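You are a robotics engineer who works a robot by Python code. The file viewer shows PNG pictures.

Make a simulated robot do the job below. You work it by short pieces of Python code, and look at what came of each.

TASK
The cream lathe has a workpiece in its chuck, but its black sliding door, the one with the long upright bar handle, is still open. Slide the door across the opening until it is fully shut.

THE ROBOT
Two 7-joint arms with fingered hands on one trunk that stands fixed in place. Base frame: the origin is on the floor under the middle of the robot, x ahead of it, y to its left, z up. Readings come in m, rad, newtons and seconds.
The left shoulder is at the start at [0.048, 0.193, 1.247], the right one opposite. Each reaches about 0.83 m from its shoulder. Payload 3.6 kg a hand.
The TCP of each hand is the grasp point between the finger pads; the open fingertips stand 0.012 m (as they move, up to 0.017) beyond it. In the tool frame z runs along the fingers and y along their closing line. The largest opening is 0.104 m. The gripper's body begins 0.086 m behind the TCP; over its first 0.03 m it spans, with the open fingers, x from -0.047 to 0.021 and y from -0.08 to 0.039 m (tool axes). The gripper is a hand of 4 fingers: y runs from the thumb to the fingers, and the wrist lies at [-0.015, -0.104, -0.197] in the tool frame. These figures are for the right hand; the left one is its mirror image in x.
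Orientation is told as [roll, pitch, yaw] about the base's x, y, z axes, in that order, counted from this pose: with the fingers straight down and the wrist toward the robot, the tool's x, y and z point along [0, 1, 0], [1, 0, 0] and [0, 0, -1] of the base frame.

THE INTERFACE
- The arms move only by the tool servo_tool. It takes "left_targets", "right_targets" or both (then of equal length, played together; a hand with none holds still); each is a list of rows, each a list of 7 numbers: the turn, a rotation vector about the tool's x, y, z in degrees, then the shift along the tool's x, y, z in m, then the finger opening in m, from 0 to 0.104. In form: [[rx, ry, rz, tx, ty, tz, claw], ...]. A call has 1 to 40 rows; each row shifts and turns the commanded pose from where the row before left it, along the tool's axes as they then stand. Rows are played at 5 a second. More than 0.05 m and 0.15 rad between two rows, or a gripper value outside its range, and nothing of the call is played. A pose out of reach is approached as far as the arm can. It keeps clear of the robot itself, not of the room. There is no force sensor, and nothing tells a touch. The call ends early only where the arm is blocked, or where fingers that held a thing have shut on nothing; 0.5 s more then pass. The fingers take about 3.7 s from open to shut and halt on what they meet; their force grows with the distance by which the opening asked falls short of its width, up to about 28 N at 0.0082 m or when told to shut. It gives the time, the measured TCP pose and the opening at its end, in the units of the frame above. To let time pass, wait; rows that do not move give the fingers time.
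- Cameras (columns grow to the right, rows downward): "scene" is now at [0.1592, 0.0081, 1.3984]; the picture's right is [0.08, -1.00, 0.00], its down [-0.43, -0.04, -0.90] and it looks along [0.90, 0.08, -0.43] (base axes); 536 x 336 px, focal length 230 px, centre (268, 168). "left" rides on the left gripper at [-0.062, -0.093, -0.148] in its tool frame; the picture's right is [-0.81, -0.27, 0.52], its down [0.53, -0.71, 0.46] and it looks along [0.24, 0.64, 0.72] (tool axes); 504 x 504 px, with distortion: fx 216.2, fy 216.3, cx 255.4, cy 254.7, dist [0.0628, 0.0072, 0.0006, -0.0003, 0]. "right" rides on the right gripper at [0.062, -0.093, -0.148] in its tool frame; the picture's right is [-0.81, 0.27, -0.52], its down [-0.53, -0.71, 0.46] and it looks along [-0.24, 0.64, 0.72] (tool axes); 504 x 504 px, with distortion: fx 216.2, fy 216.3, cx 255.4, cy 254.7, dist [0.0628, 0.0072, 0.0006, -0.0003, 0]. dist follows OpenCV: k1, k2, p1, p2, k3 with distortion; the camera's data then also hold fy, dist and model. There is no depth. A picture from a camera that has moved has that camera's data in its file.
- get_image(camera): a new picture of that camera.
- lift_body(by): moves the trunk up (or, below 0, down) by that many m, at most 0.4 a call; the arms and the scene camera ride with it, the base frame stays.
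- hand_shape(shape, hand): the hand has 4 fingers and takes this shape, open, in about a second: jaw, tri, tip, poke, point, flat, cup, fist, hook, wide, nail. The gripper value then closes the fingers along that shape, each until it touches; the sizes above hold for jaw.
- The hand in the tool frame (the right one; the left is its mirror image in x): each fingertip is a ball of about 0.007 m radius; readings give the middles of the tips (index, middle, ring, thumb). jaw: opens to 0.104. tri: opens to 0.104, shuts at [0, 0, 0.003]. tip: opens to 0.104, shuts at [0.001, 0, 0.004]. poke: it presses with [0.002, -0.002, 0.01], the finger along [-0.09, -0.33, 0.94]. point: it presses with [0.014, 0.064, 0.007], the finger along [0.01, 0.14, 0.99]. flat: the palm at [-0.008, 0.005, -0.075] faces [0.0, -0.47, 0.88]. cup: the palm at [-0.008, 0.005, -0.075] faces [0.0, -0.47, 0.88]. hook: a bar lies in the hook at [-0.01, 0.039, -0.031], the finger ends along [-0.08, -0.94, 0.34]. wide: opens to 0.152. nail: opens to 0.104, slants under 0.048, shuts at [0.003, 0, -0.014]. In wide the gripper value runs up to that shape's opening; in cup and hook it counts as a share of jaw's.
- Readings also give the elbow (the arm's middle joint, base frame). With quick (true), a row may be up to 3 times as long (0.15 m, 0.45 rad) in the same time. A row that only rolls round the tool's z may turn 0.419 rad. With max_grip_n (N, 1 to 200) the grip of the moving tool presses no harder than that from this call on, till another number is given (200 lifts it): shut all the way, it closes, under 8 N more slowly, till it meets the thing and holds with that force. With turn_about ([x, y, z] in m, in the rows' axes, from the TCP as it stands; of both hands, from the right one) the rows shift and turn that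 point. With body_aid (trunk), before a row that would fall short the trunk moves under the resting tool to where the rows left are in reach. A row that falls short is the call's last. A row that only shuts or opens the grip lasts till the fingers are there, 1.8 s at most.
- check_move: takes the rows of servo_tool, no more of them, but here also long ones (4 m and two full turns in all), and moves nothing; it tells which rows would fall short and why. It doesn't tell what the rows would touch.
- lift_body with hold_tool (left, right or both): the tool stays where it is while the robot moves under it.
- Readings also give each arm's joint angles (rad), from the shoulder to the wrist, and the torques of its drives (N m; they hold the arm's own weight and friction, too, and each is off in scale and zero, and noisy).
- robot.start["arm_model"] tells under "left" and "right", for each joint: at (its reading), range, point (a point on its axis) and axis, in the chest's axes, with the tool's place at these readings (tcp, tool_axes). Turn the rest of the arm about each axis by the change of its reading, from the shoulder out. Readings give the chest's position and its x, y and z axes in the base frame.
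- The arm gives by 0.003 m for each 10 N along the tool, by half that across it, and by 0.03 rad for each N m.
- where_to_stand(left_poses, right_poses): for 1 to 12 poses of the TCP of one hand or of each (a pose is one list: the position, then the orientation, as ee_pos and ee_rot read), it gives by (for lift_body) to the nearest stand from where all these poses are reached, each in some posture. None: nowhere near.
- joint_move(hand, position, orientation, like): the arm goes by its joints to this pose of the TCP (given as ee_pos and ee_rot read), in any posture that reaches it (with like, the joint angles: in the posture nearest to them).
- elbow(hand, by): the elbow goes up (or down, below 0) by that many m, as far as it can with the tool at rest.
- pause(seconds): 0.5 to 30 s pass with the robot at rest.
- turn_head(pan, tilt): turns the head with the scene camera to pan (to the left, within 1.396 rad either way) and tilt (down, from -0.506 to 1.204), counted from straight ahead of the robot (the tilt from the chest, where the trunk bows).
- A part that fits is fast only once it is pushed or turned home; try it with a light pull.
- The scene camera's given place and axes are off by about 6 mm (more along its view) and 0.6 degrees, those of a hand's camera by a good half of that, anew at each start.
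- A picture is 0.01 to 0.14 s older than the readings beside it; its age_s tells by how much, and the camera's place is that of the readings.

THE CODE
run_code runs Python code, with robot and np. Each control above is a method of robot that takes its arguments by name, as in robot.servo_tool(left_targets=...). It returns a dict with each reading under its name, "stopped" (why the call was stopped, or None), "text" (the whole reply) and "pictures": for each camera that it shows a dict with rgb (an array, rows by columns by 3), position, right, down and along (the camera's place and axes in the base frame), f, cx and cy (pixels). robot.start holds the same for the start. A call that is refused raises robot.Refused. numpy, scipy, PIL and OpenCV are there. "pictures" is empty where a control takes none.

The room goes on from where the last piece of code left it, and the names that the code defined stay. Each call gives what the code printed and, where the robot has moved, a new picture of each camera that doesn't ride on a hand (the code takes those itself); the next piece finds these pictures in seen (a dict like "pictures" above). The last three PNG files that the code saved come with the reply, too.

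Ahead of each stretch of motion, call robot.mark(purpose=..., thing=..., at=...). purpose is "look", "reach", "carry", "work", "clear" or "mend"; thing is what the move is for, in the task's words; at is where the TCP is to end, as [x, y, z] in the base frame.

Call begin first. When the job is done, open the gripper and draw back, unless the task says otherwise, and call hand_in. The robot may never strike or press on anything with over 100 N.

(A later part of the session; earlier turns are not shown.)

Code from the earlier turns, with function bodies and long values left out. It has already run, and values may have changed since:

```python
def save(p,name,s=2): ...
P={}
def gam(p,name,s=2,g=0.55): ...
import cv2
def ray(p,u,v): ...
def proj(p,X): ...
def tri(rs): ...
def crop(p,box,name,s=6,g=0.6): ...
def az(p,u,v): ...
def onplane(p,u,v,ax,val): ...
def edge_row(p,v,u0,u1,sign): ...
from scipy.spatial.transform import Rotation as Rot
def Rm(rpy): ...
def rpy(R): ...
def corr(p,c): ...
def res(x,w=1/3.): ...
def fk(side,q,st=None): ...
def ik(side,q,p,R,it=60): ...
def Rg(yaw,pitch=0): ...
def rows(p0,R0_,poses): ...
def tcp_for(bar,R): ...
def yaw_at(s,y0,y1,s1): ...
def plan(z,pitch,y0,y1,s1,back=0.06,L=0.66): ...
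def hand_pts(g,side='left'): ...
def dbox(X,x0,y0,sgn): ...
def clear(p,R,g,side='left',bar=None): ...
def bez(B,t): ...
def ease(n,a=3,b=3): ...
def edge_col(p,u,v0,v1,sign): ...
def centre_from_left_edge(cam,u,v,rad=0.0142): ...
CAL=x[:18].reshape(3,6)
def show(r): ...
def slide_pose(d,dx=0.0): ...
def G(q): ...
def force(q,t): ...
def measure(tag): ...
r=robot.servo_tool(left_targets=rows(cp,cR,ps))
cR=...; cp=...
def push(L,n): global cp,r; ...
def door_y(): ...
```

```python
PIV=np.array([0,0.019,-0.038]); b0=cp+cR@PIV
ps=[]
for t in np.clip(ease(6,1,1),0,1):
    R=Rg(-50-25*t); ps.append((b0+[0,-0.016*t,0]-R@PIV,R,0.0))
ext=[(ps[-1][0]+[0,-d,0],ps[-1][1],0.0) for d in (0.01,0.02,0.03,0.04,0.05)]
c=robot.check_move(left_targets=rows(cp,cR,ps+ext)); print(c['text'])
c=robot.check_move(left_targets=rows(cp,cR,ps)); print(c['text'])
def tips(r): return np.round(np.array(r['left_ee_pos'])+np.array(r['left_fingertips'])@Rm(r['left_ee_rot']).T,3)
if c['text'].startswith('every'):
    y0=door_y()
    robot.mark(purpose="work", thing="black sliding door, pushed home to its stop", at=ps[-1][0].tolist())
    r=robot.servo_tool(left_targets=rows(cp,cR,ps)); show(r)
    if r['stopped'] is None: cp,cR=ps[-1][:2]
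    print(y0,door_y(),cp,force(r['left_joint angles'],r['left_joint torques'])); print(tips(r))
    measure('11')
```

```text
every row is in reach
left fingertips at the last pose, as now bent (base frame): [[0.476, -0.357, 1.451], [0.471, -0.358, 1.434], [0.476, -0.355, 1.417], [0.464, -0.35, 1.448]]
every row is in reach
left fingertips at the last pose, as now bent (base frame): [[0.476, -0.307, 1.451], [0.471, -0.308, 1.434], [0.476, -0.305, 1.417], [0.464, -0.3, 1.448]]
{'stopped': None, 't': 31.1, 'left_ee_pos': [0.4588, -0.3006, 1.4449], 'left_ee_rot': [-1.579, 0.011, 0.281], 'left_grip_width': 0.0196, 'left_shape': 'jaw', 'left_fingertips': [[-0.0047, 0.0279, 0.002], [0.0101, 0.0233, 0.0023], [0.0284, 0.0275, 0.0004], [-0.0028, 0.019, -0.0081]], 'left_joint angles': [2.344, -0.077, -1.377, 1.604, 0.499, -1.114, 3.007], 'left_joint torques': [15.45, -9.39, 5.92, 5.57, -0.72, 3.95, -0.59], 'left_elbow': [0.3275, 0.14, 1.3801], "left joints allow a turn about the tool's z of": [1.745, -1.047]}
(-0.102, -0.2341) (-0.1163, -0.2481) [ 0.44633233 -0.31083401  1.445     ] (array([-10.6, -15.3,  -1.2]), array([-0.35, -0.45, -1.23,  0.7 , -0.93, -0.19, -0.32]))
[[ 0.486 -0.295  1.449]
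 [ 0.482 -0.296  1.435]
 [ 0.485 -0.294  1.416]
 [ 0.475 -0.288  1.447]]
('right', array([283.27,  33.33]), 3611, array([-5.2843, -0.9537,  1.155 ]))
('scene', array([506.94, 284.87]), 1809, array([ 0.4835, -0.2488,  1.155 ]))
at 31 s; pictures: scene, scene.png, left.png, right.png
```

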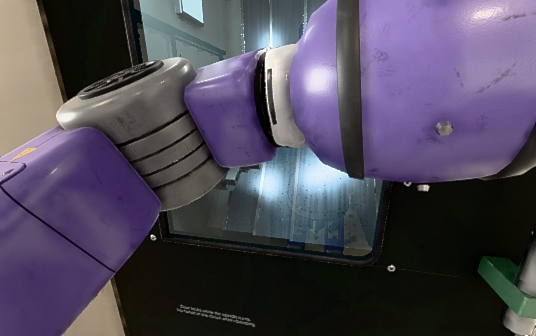

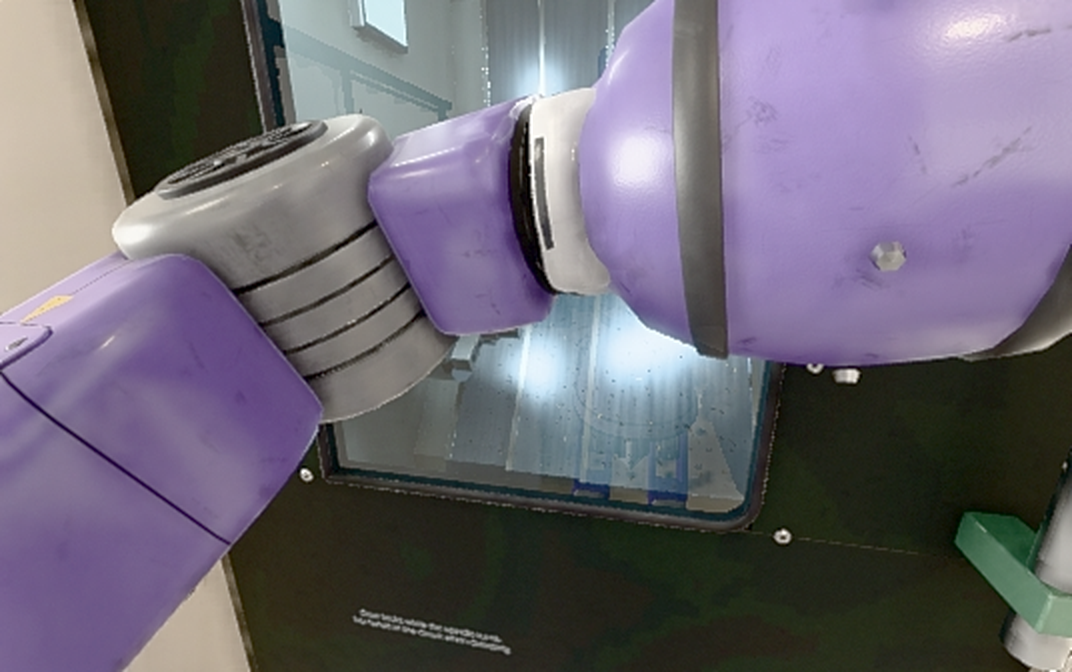

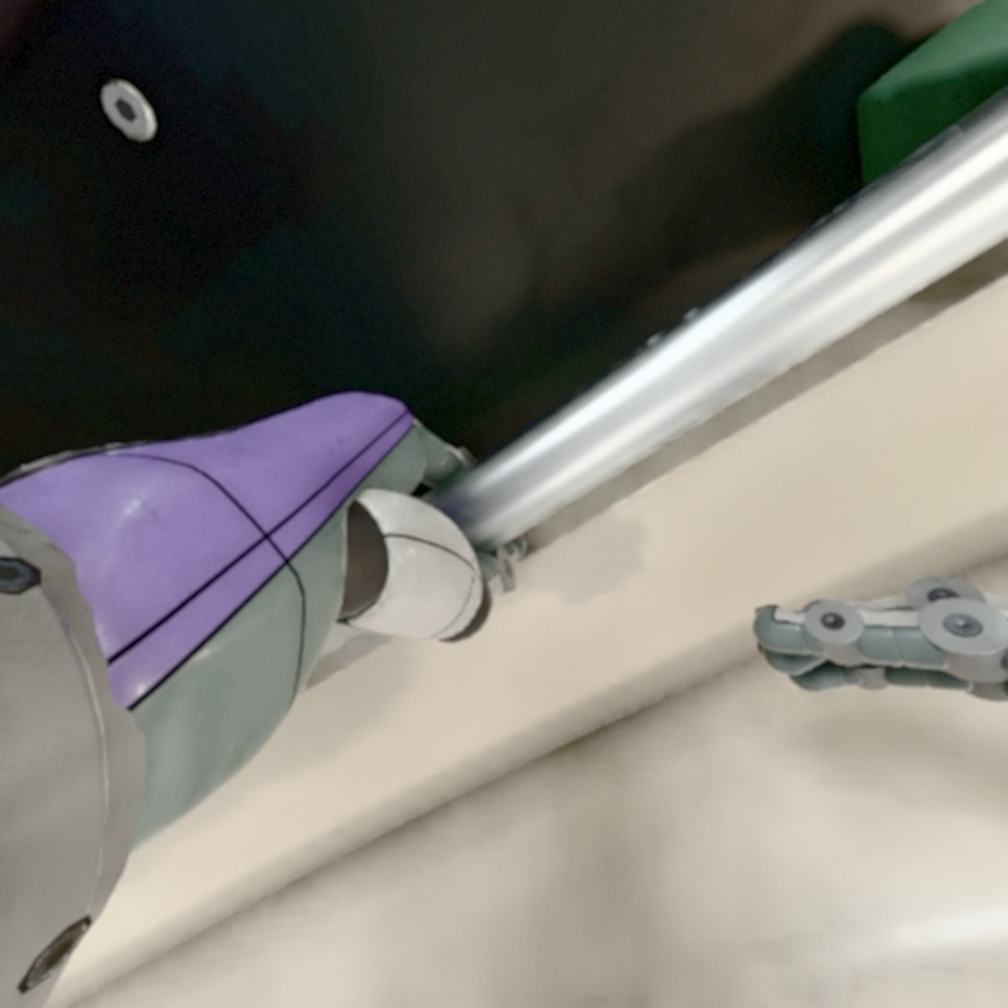

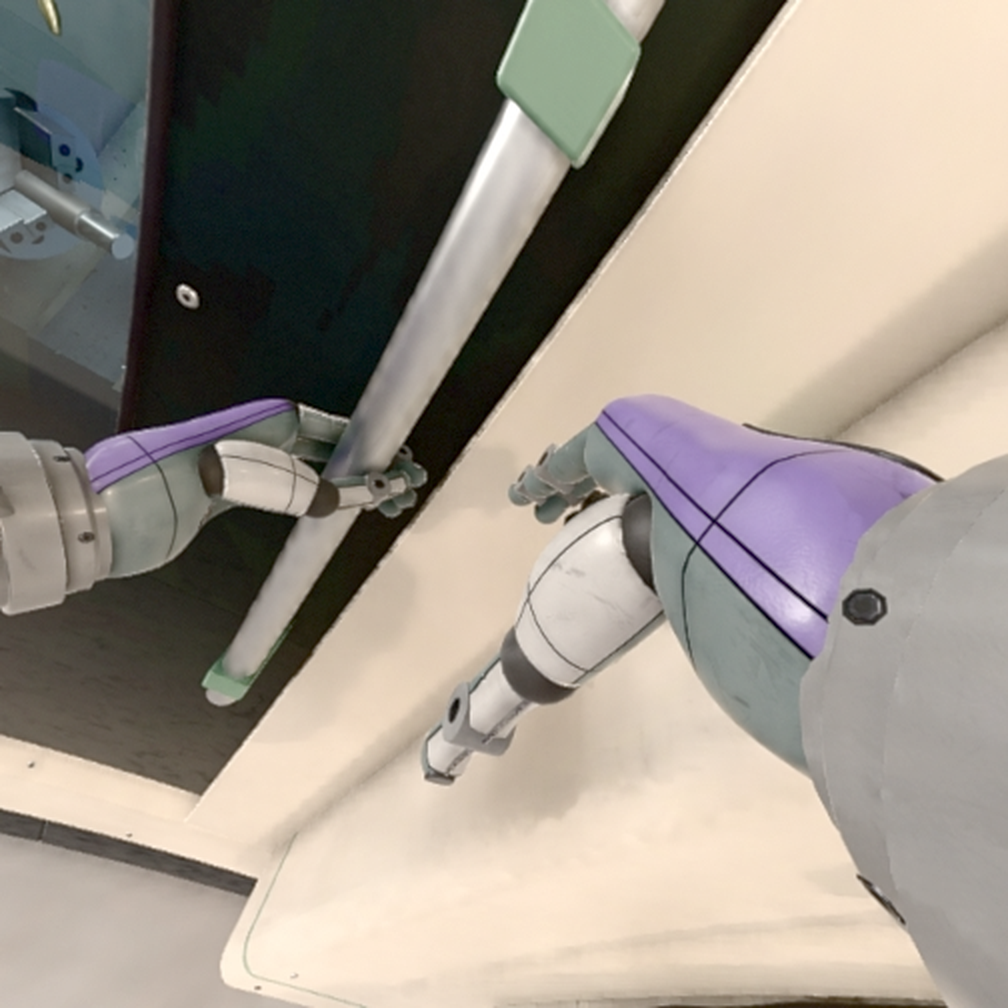

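```python
print(push(0.011,3)); show(r); print(tips(r))
measure('12')
```

```text
door (-0.1163, -0.248) (-0.1274, -0.2612) cmd [ 0.4463 -0.3218  1.445 ] at [0.4598, -0.3132, 1.4466] F [ -8.4 -16.4  -0.8] [2.342, -0.113, -1.374, 1.559, 0.494, -1.105, 3.0] 0.0196
(0.01319999999999999, array([ -8.4, -16.4,  -0.8]))
{'stopped': None, 't': 32.2, 'left_ee_pos': [0.4598, -0.3132, 1.4466], 'left_ee_rot': [-1.577, 0.011, 0.28], 'left_grip_width': 0.0196, 'left_shape': 'jaw', 'left_fingertips': [[-0.0047, 0.0279, 0.002], [0.0101, 0.0233, 0.0023], [0.027, 0.0271, -0.0003], [-0.0028, 0.019, -0.0081]], 'left_joint angles': [2.342, -0.113, -1.374, 1.559, 0.494, -1.105, 3.0], 'left_joint torques': [15.86, -9.52, 5.64, 4.6, -0.58, 3.67, -0.61], 'left_elbow': [0.3275, 0.1311, 1.3783], "left joints allow a turn about the tool's z of": [1.745, -1.047]}
[[ 0.487 -0.307  1.451]
 [ 0.483 -0.309  1.436]
 [ 0.486 -0.306  1.419]
 [ 0.476 -0.3    1.449]]
('right', array([295.7 ,  43.21]), 3724, array([-4.9659, -0.6686,  1.155 ]))
('scene', array([512.6 , 283.15]), 1654, array([ 0.4884, -0.2592,  1.155 ]))
at 32 s; pictures: scene, scene.png, left.png, right.png
```

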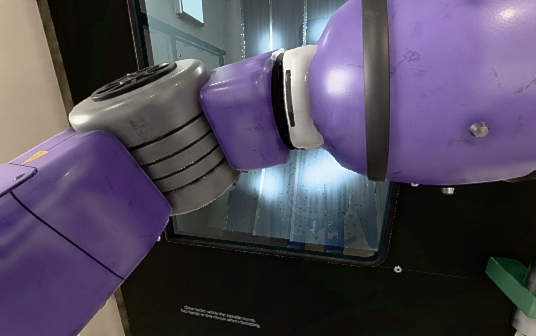

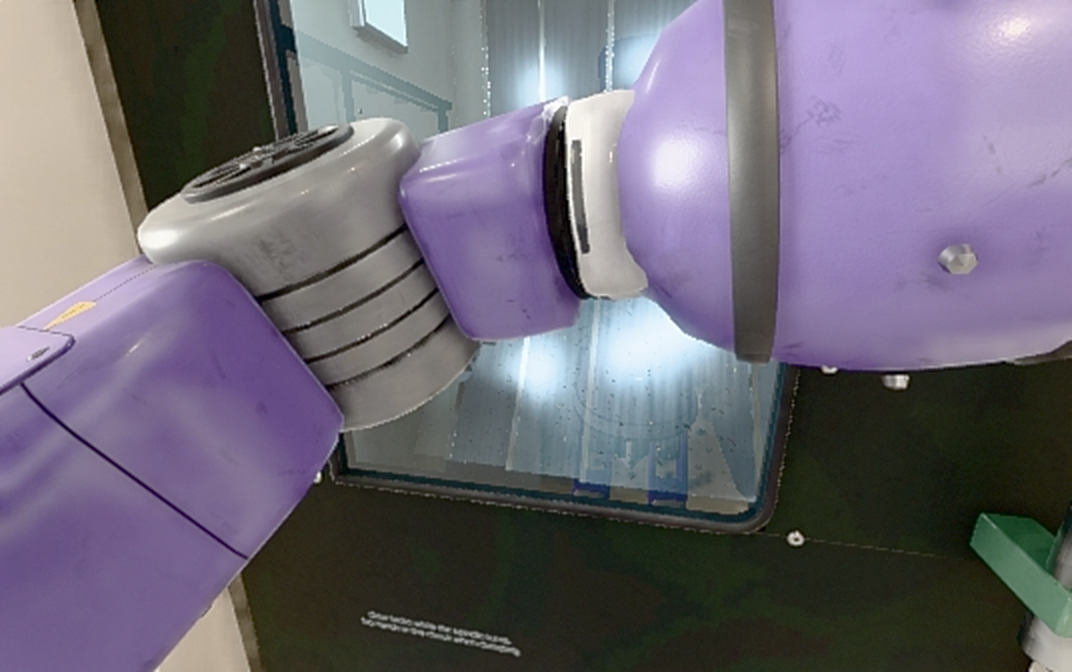

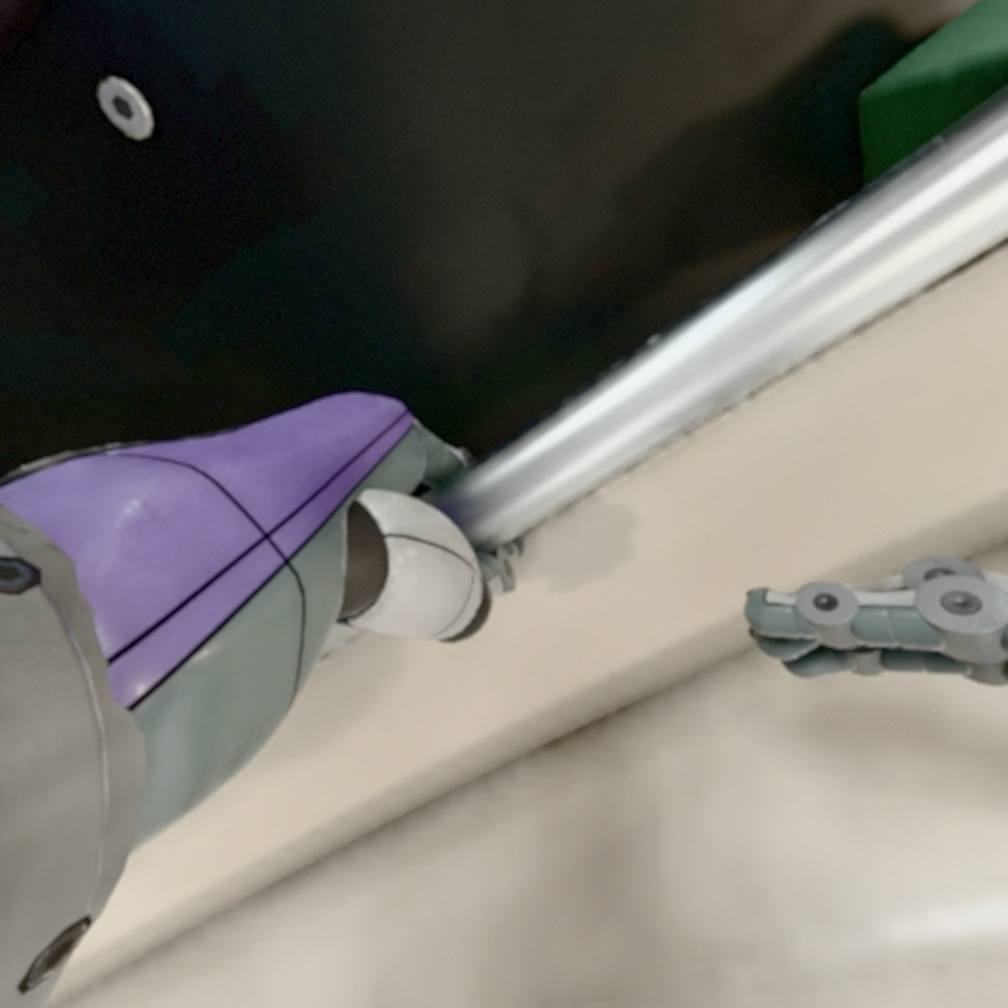

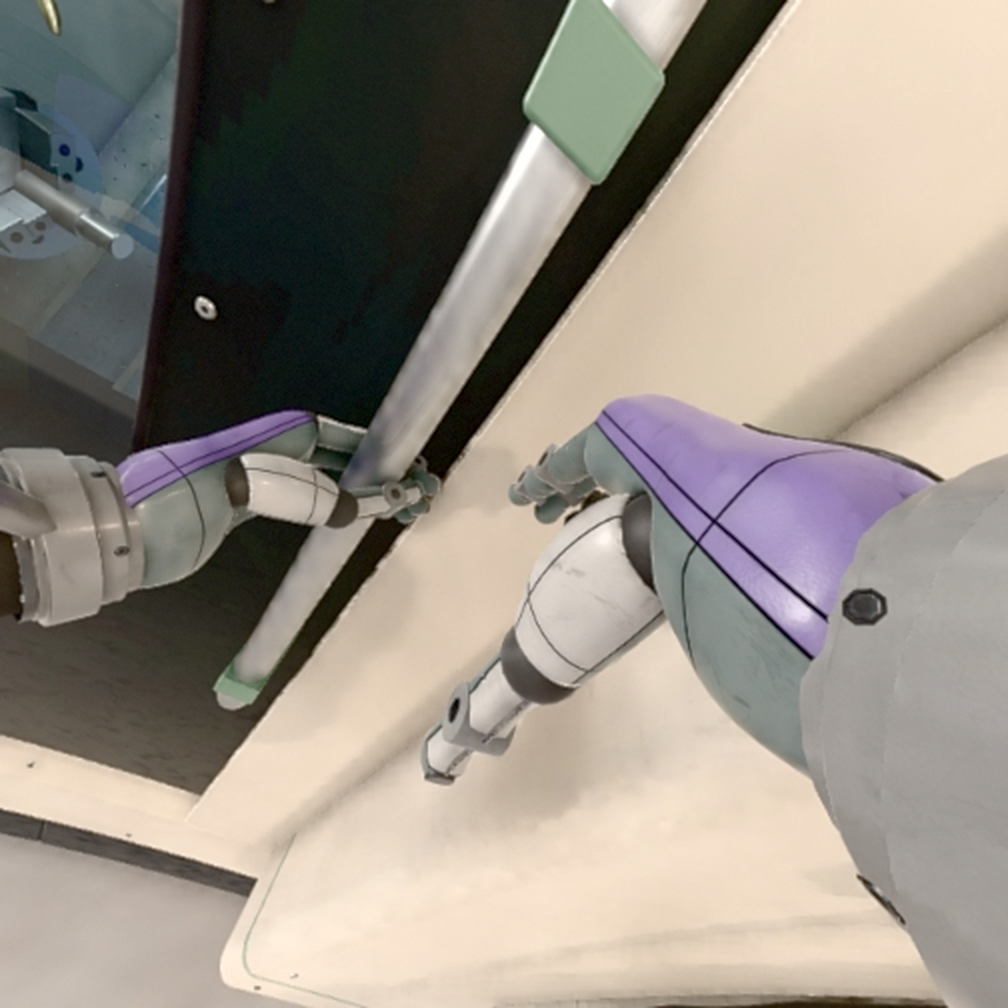

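```python
Rc=corr(P['right12'],CAL[2]); Sc=corr(P['scene12'],CAL[0]); Lc=corr(P['left12'],CAL[1])
print('trailing edge',[np.round(onplane(Sc,edge_row(P['scene12'],v,u-3,u+5,-1),v,0,0.526),3) for u,v in ((51,10),(59,50),(67,90))])
print('bracket front corners',[np.round(onplane(Rc,*q,0,0.444),3) for q in ((262,54),(298,93),(333,39))])
print('jamb',[np.round(onplane(Rc,*q,0,0.4985),3) for q in ((394,0),(93,411))])
print(proj(Rc,tips(r)))
crop(P['right12'],(140,195,250,285),'a.png',s=9,g=0.6)
crop(P['right10'],(120,185,230,275),'b.png',s=9,g=0.6)
crop(P['left12'],(180,190,340,320),'c.png',s=6,g=0.8)
```

```text
trailing edge [array([0.526, 0.467, 1.548]), array([0.526, 0.466, 1.487]), array([0.526, 0.465, 1.421])]
bracket front corners [array([ 0.444, -0.258,  1.637]), array([ 0.444, -0.291,  1.636]), array([ 0.444, -0.292,  1.667])]
jamb [array([ 0.498, -0.314,  1.71 ]), array([ 0.498, -0.316,  0.529])]
[[214.6866051  241.9436781 ]
 [210.09462871 251.16495116]
 [203.58184941 256.20433317]
 [207.09792354 244.45395841]]
at 32 s; pictures: a.png, b.png, c.png
```

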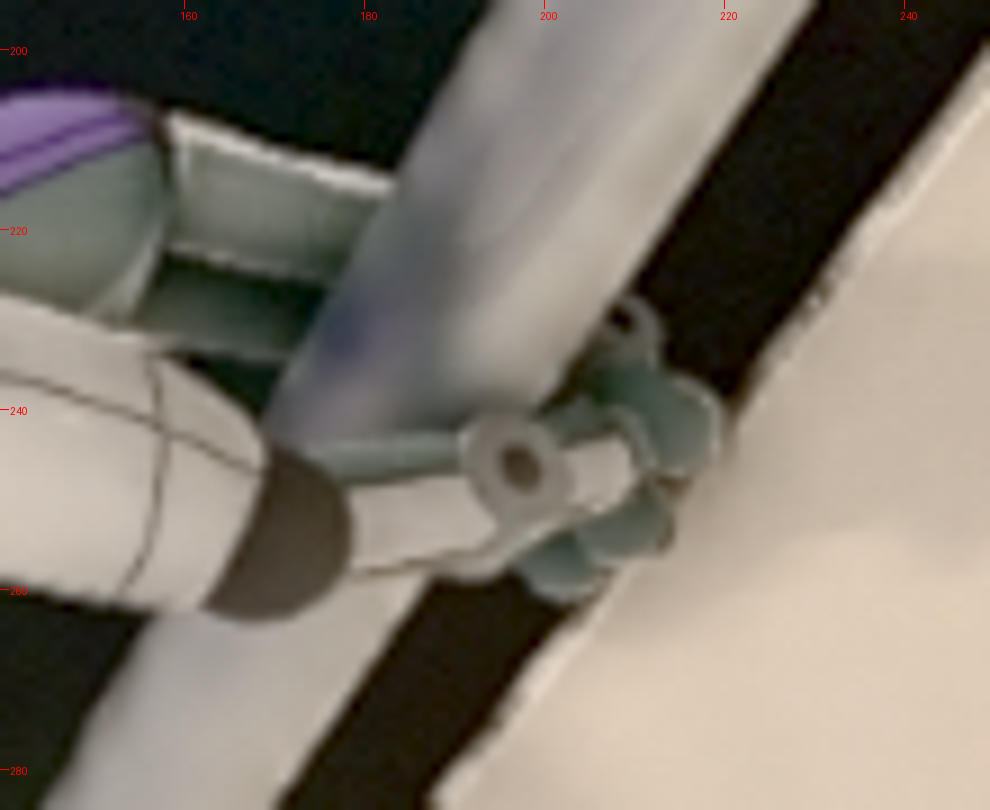

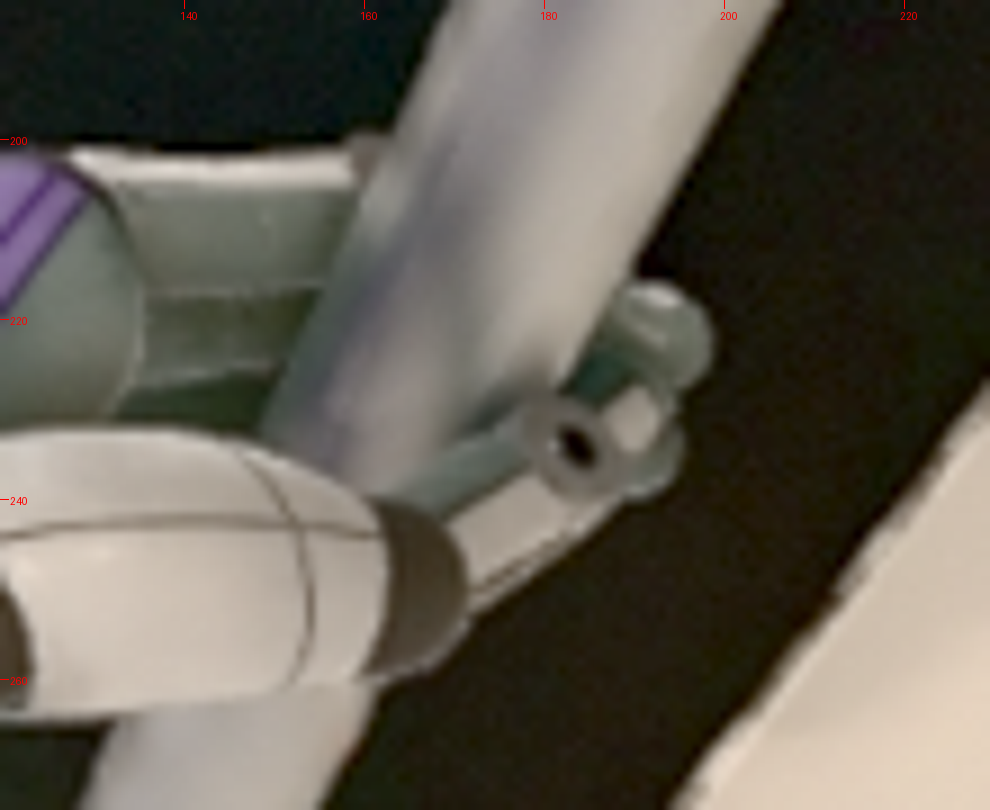

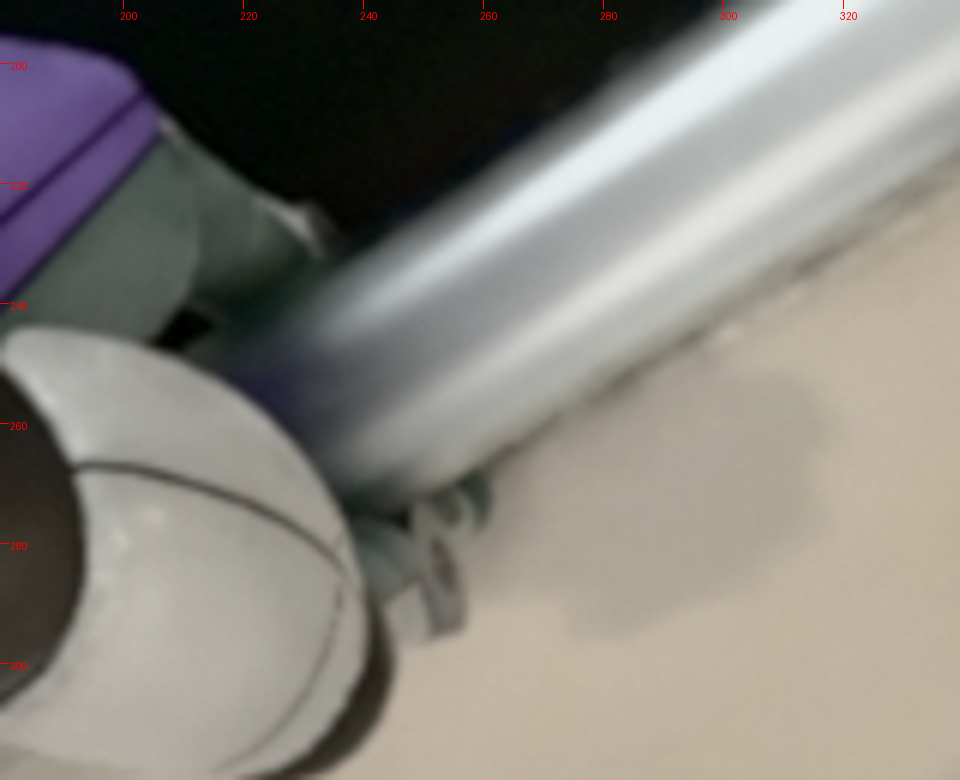

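```python
y0=door_y()
pa=np.array([0.4595,-0.3105,1.445])
ps=[(cp+(pa-cp)*0.5,cR,0.052),(pa,cR,0.052),(pa,cR,0.052),(pa,cR,0.052)]
robot.mark(purpose="reach", thing="left side of the bar handle, to push the door home with the fingertips clear of the jamb", at=[0.469,-0.248,1.445])
r=robot.servo_tool(left_targets=rows(cp,cR,ps)); show(r)
if r['stopped'] is None: cp,cR=ps[-1][:2]
print(y0,door_y(),force(r['left_joint angles'],r['left_joint torques'])); print(tips(r))
measure('13'); crop(P['right13'],(110,180,270,300),'a.png',s=6,g=0.6)
```

```text
{'stopped': None, 't': 33.5, 'left_ee_pos': [0.4613, -0.3113, 1.4443], 'left_ee_rot': [-1.574, 0.002, 0.267], 'left_grip_width': 0.0564, 'left_shape': 'jaw', 'left_fingertips': [[-0.0058, 0.0447, 0.0038], [0.0106, 0.039, 0.0045], [0.0276, 0.041, -0.0006], [0.0004, -0.0311, 0.0033]], 'left_joint angles': [2.328, -0.093, -1.374, 1.567, 0.492, -1.08, 2.978], 'left_joint torques': [13.48, 4.79, 4.35, -3.01, -0.95, 0.12, -0.01], 'left_elbow': [0.3251, 0.1365, 1.3755], "left joints allow a turn about the tool's z of": [1.571, -1.222]}
(-0.1274, -0.2614) (-0.1285, -0.2617) (array([ 5.6, -3.7,  0.9]), array([-0.17,  0.8 , -0.77,  0.54, -0.41,  0.17, -0.04]))
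[[ 0.505 -0.303  1.45 ]
 [ 0.5   -0.305  1.434]
 [ 0.501 -0.3    1.417]
 [ 0.432 -0.323  1.444]]
('right', array([293.5 ,  42.58]), 3634, array([-5.0799, -0.7107,  1.155 ]))
('scene', array([511.23, 283.21]), 1623, array([ 0.4863, -0.2597,  1.155 ]))
at 33 s; pictures: scene, left.png, right.png, a.png
```

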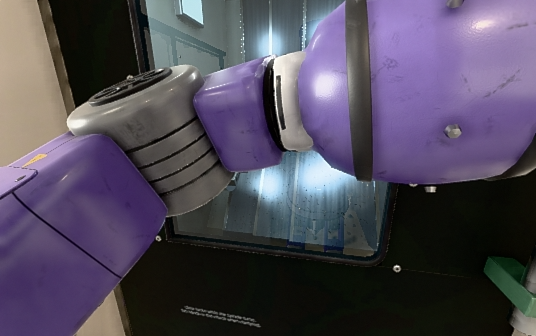

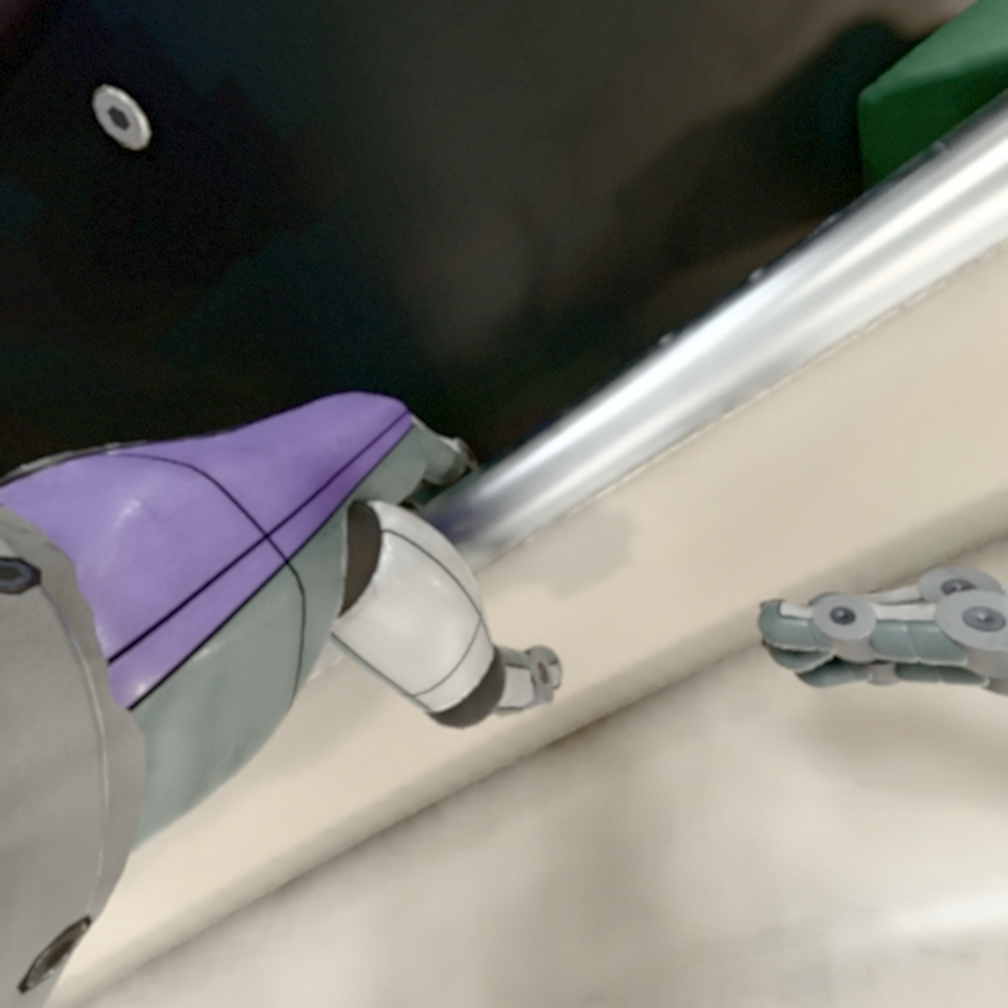

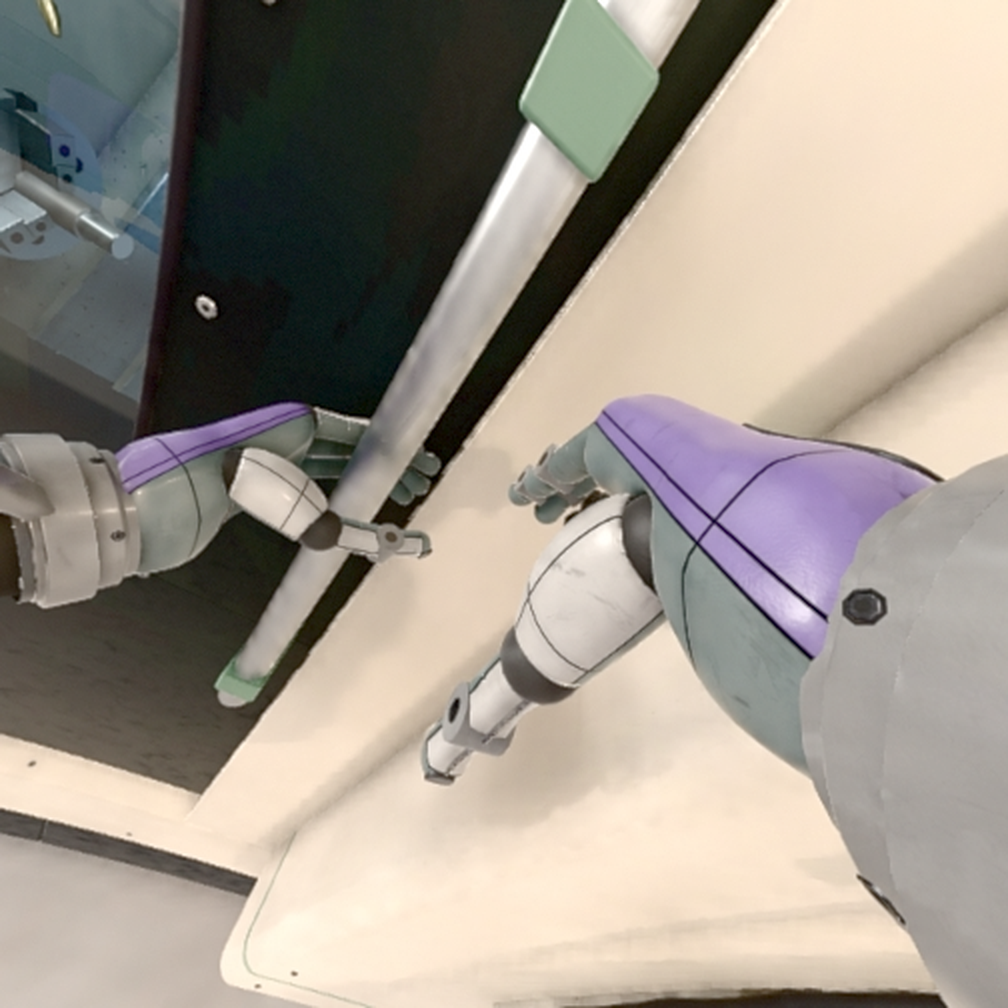

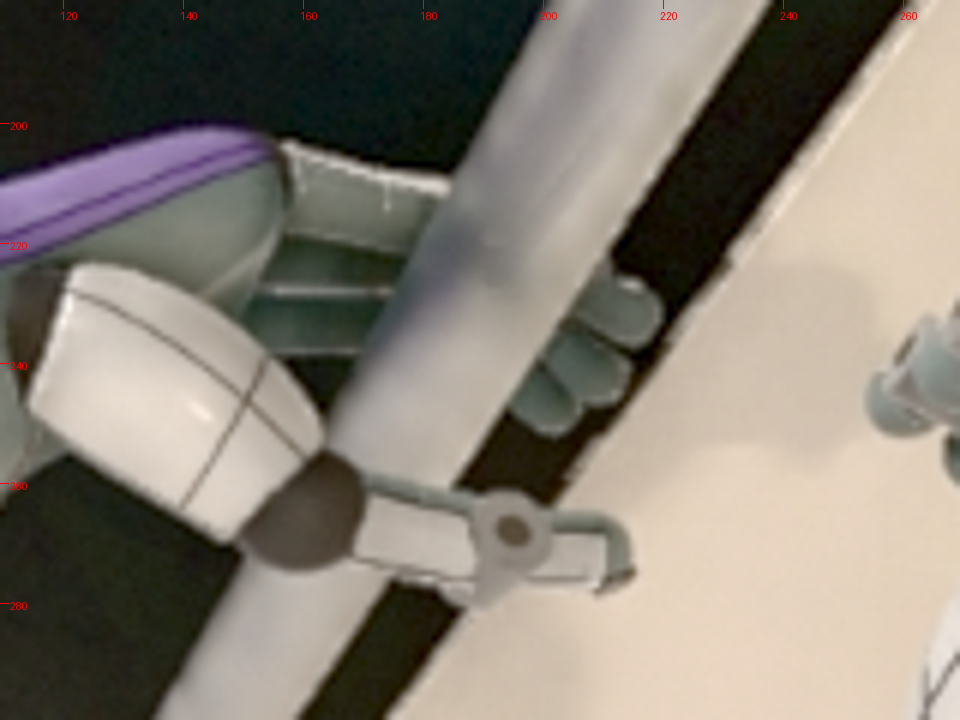

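```python
Lc=corr(P['left13'],CAL[1]); 
for u in (300,340):
    col=P['left13']['rgb'][:,u].mean(1); v=int(np.argmax(col[120:]>60))+120
    O,d=ray(Lc,u,edge_col(P['left13'],u,v-8,v+8,1)); d=Rot.from_euler('z',-np.arcsin(0.0145/0.153)).apply(d); print('bar x',O+d*(-0.2755-O[1])/d[1])
ps=[(np.array([xx,yy,1.445]),cR,g) for xx,yy,g in [(0.459,-0.301,0.052),(0.458,-0.285,0.052),(0.457,-0.267,0.052),(0.4565,-0.252,0.052),(0.456,-0.245,0.052),(0.456,-0.244,0.03),(0.456,-0.244,0.013)]]
robot.mark(purpose="reach", thing="left side of the bar handle, to push the door home with the fingertips", at=ps[-1][0].tolist())
r=robot.servo_tool(left_targets=rows(cp,cR,ps)); show(r)
if r['stopped'] is None: cp,cR=ps[-1][:2]
print(door_y(),force(r['left_joint angles'],r['left_joint torques'])); print(tips(r))
measure('14'); crop(P['right14'],(80,160,240,280),'a.png',s=6,g=0.6)
```

```text
bar x [ 0.45605974 -0.2755      1.51245312]
bar x [ 0.45879115 -0.2755      1.54135277]
{'stopped': None, 't': 36.5, 'left_ee_pos': [0.457, -0.2452, 1.4451], 'left_ee_rot': [-1.574, 0.0, 0.265], 'left_grip_width': 0.0118, 'left_shape': 'jaw', 'left_fingertips': [[-0.007, 0.0063, 0.0028], [0.0111, 0.0087, 0.0018], [0.027, 0.0134, 0.0006], [-0.001, -0.0034, -0.0008]], 'left_joint angles': [2.162, 0.072, -1.206, 1.805, 0.464, -1.194, 2.819], 'left_joint torques': [13.4, 2.5, 4.35, -2.26, -0.96, 0.25, -0.01], 'left_elbow': [0.3491, 0.1889, 1.3334], "left joints allow a turn about the tool's z of": [1.571, -1.396]}
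(-0.1286, -0.2618) (array([ 5. , -3.3,  0.3]), array([-0.8 ,  0.84, -0.71,  0.58, -0.51,  0.22, -0.03]))
[[ 0.464 -0.246  1.452]
 [ 0.466 -0.245  1.434]
 [ 0.47  -0.242  1.418]
 [ 0.454 -0.245  1.446]]
('right', array([293.24,  43.18]), 3591, array([-5.1424, -0.7146,  1.155 ]))
('scene', array([510.93, 283.09]), 1655, array([ 0.487, -0.26 ,  1.155]))
at 36 s; pictures: scene, left.png, right.png, a.png
```

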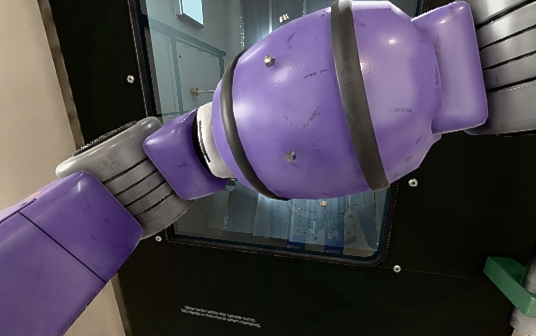

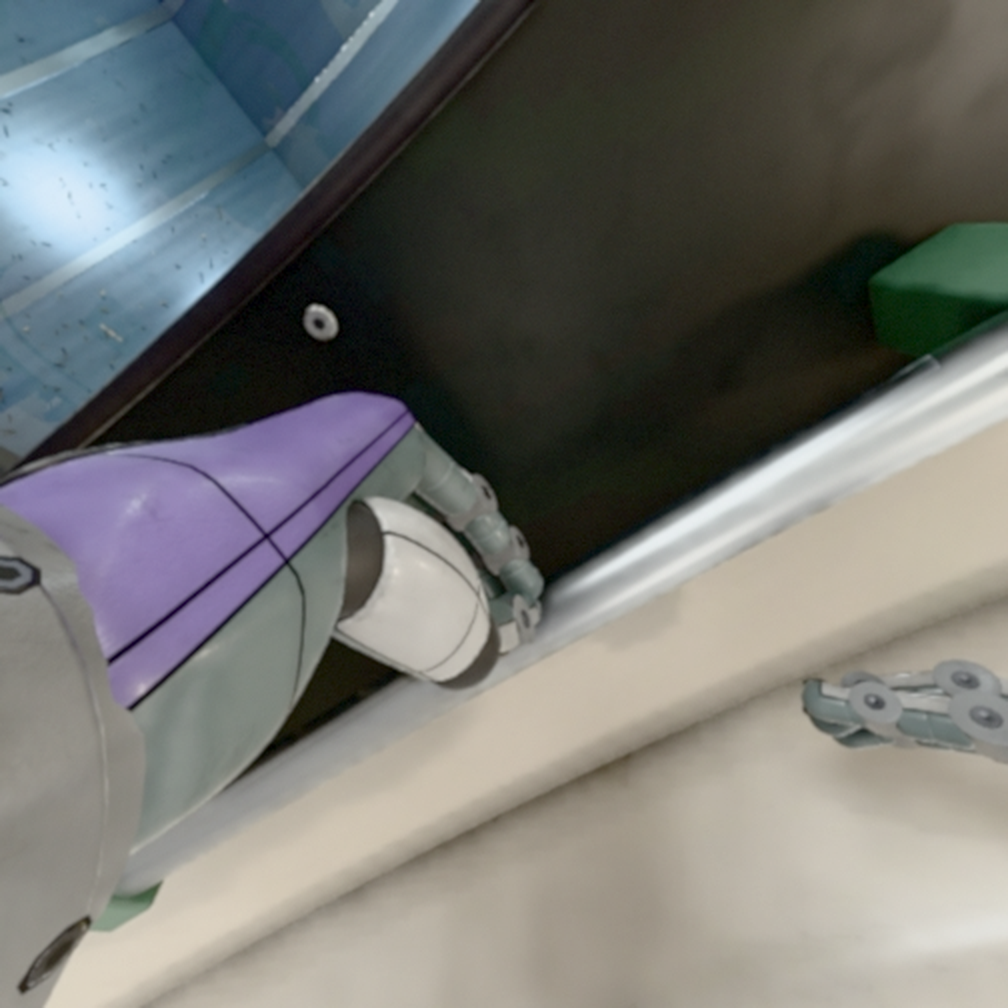

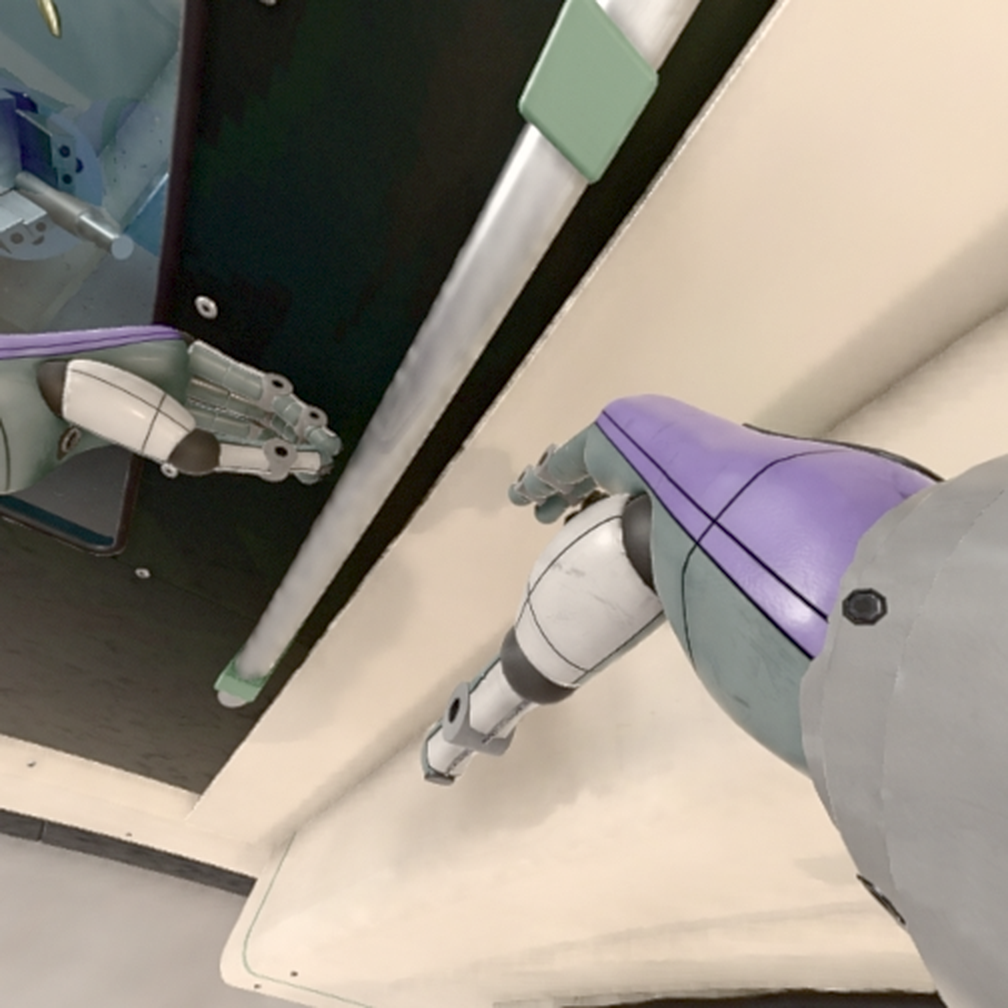

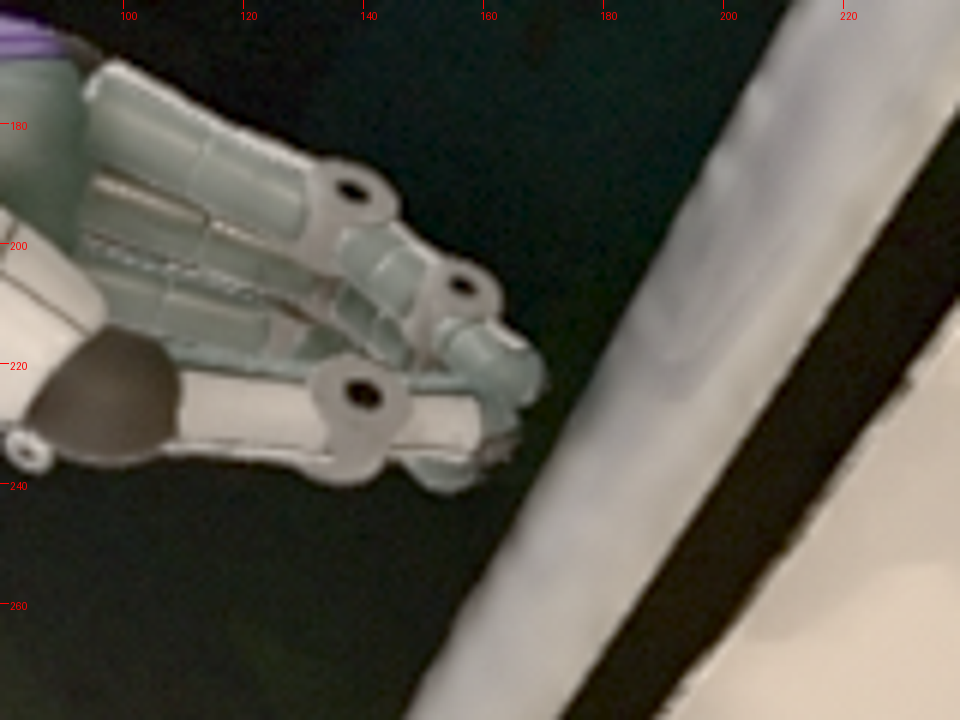

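```python
print(push(0.032,7)); show(r); print(tips(r))
measure('15'); crop(P['right15'],(110,170,270,290),'a.png',s=6,g=0.6)
```

```text
door (-0.1284, -0.2618) (-0.1316, -0.2634) cmd [ 0.456 -0.276  1.445] at [0.4621, -0.2528, 1.4457] F [  7.2 -39.9   8.1] [2.155, 0.007, -1.206, 1.742, 0.429, -1.211, 2.824] 0.0002
(0.0016000000000000458, array([  7.2, -39.9,   8.1]))
{'stopped': None, 't': 38.4, 'left_ee_pos': [0.4621, -0.2528, 1.4457], 'left_ee_rot': [-1.586, 0.009, 0.29], 'left_grip_width': 0.0002, 'left_shape': 'jaw', 'left_fingertips': [[-0.0066, 0.0022, 0.0032], [0.0114, 0.0026, 0.003], [0.0271, 0.0048, 0.0], [0.0008, -0.0058, 0.0032]], 'left_joint angles': [2.155, 0.007, -1.206, 1.742, 0.429, -1.211, 2.824], 'left_joint torques': [15.98, -15.63, 4.54, 1.74, -0.87, 5.82, -0.38], 'left_elbow': [0.3493, 0.1653, 1.3339], "left joints allow a turn about the tool's z of": [1.571, -1.222]}
[[ 0.465 -0.255  1.452]
 [ 0.465 -0.255  1.434]
 [ 0.467 -0.252  1.419]
 [ 0.457 -0.258  1.445]]
('right', array([304.92,  60.86]), 3257, array([-5.6636, -0.4125,  1.155 ]))
('scene', array([516.29, 282.47]), 1500, array([ 0.4916, -0.2637,  1.155 ]))
at 38 s; pictures: scene, left.png, right.png, a.png
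```

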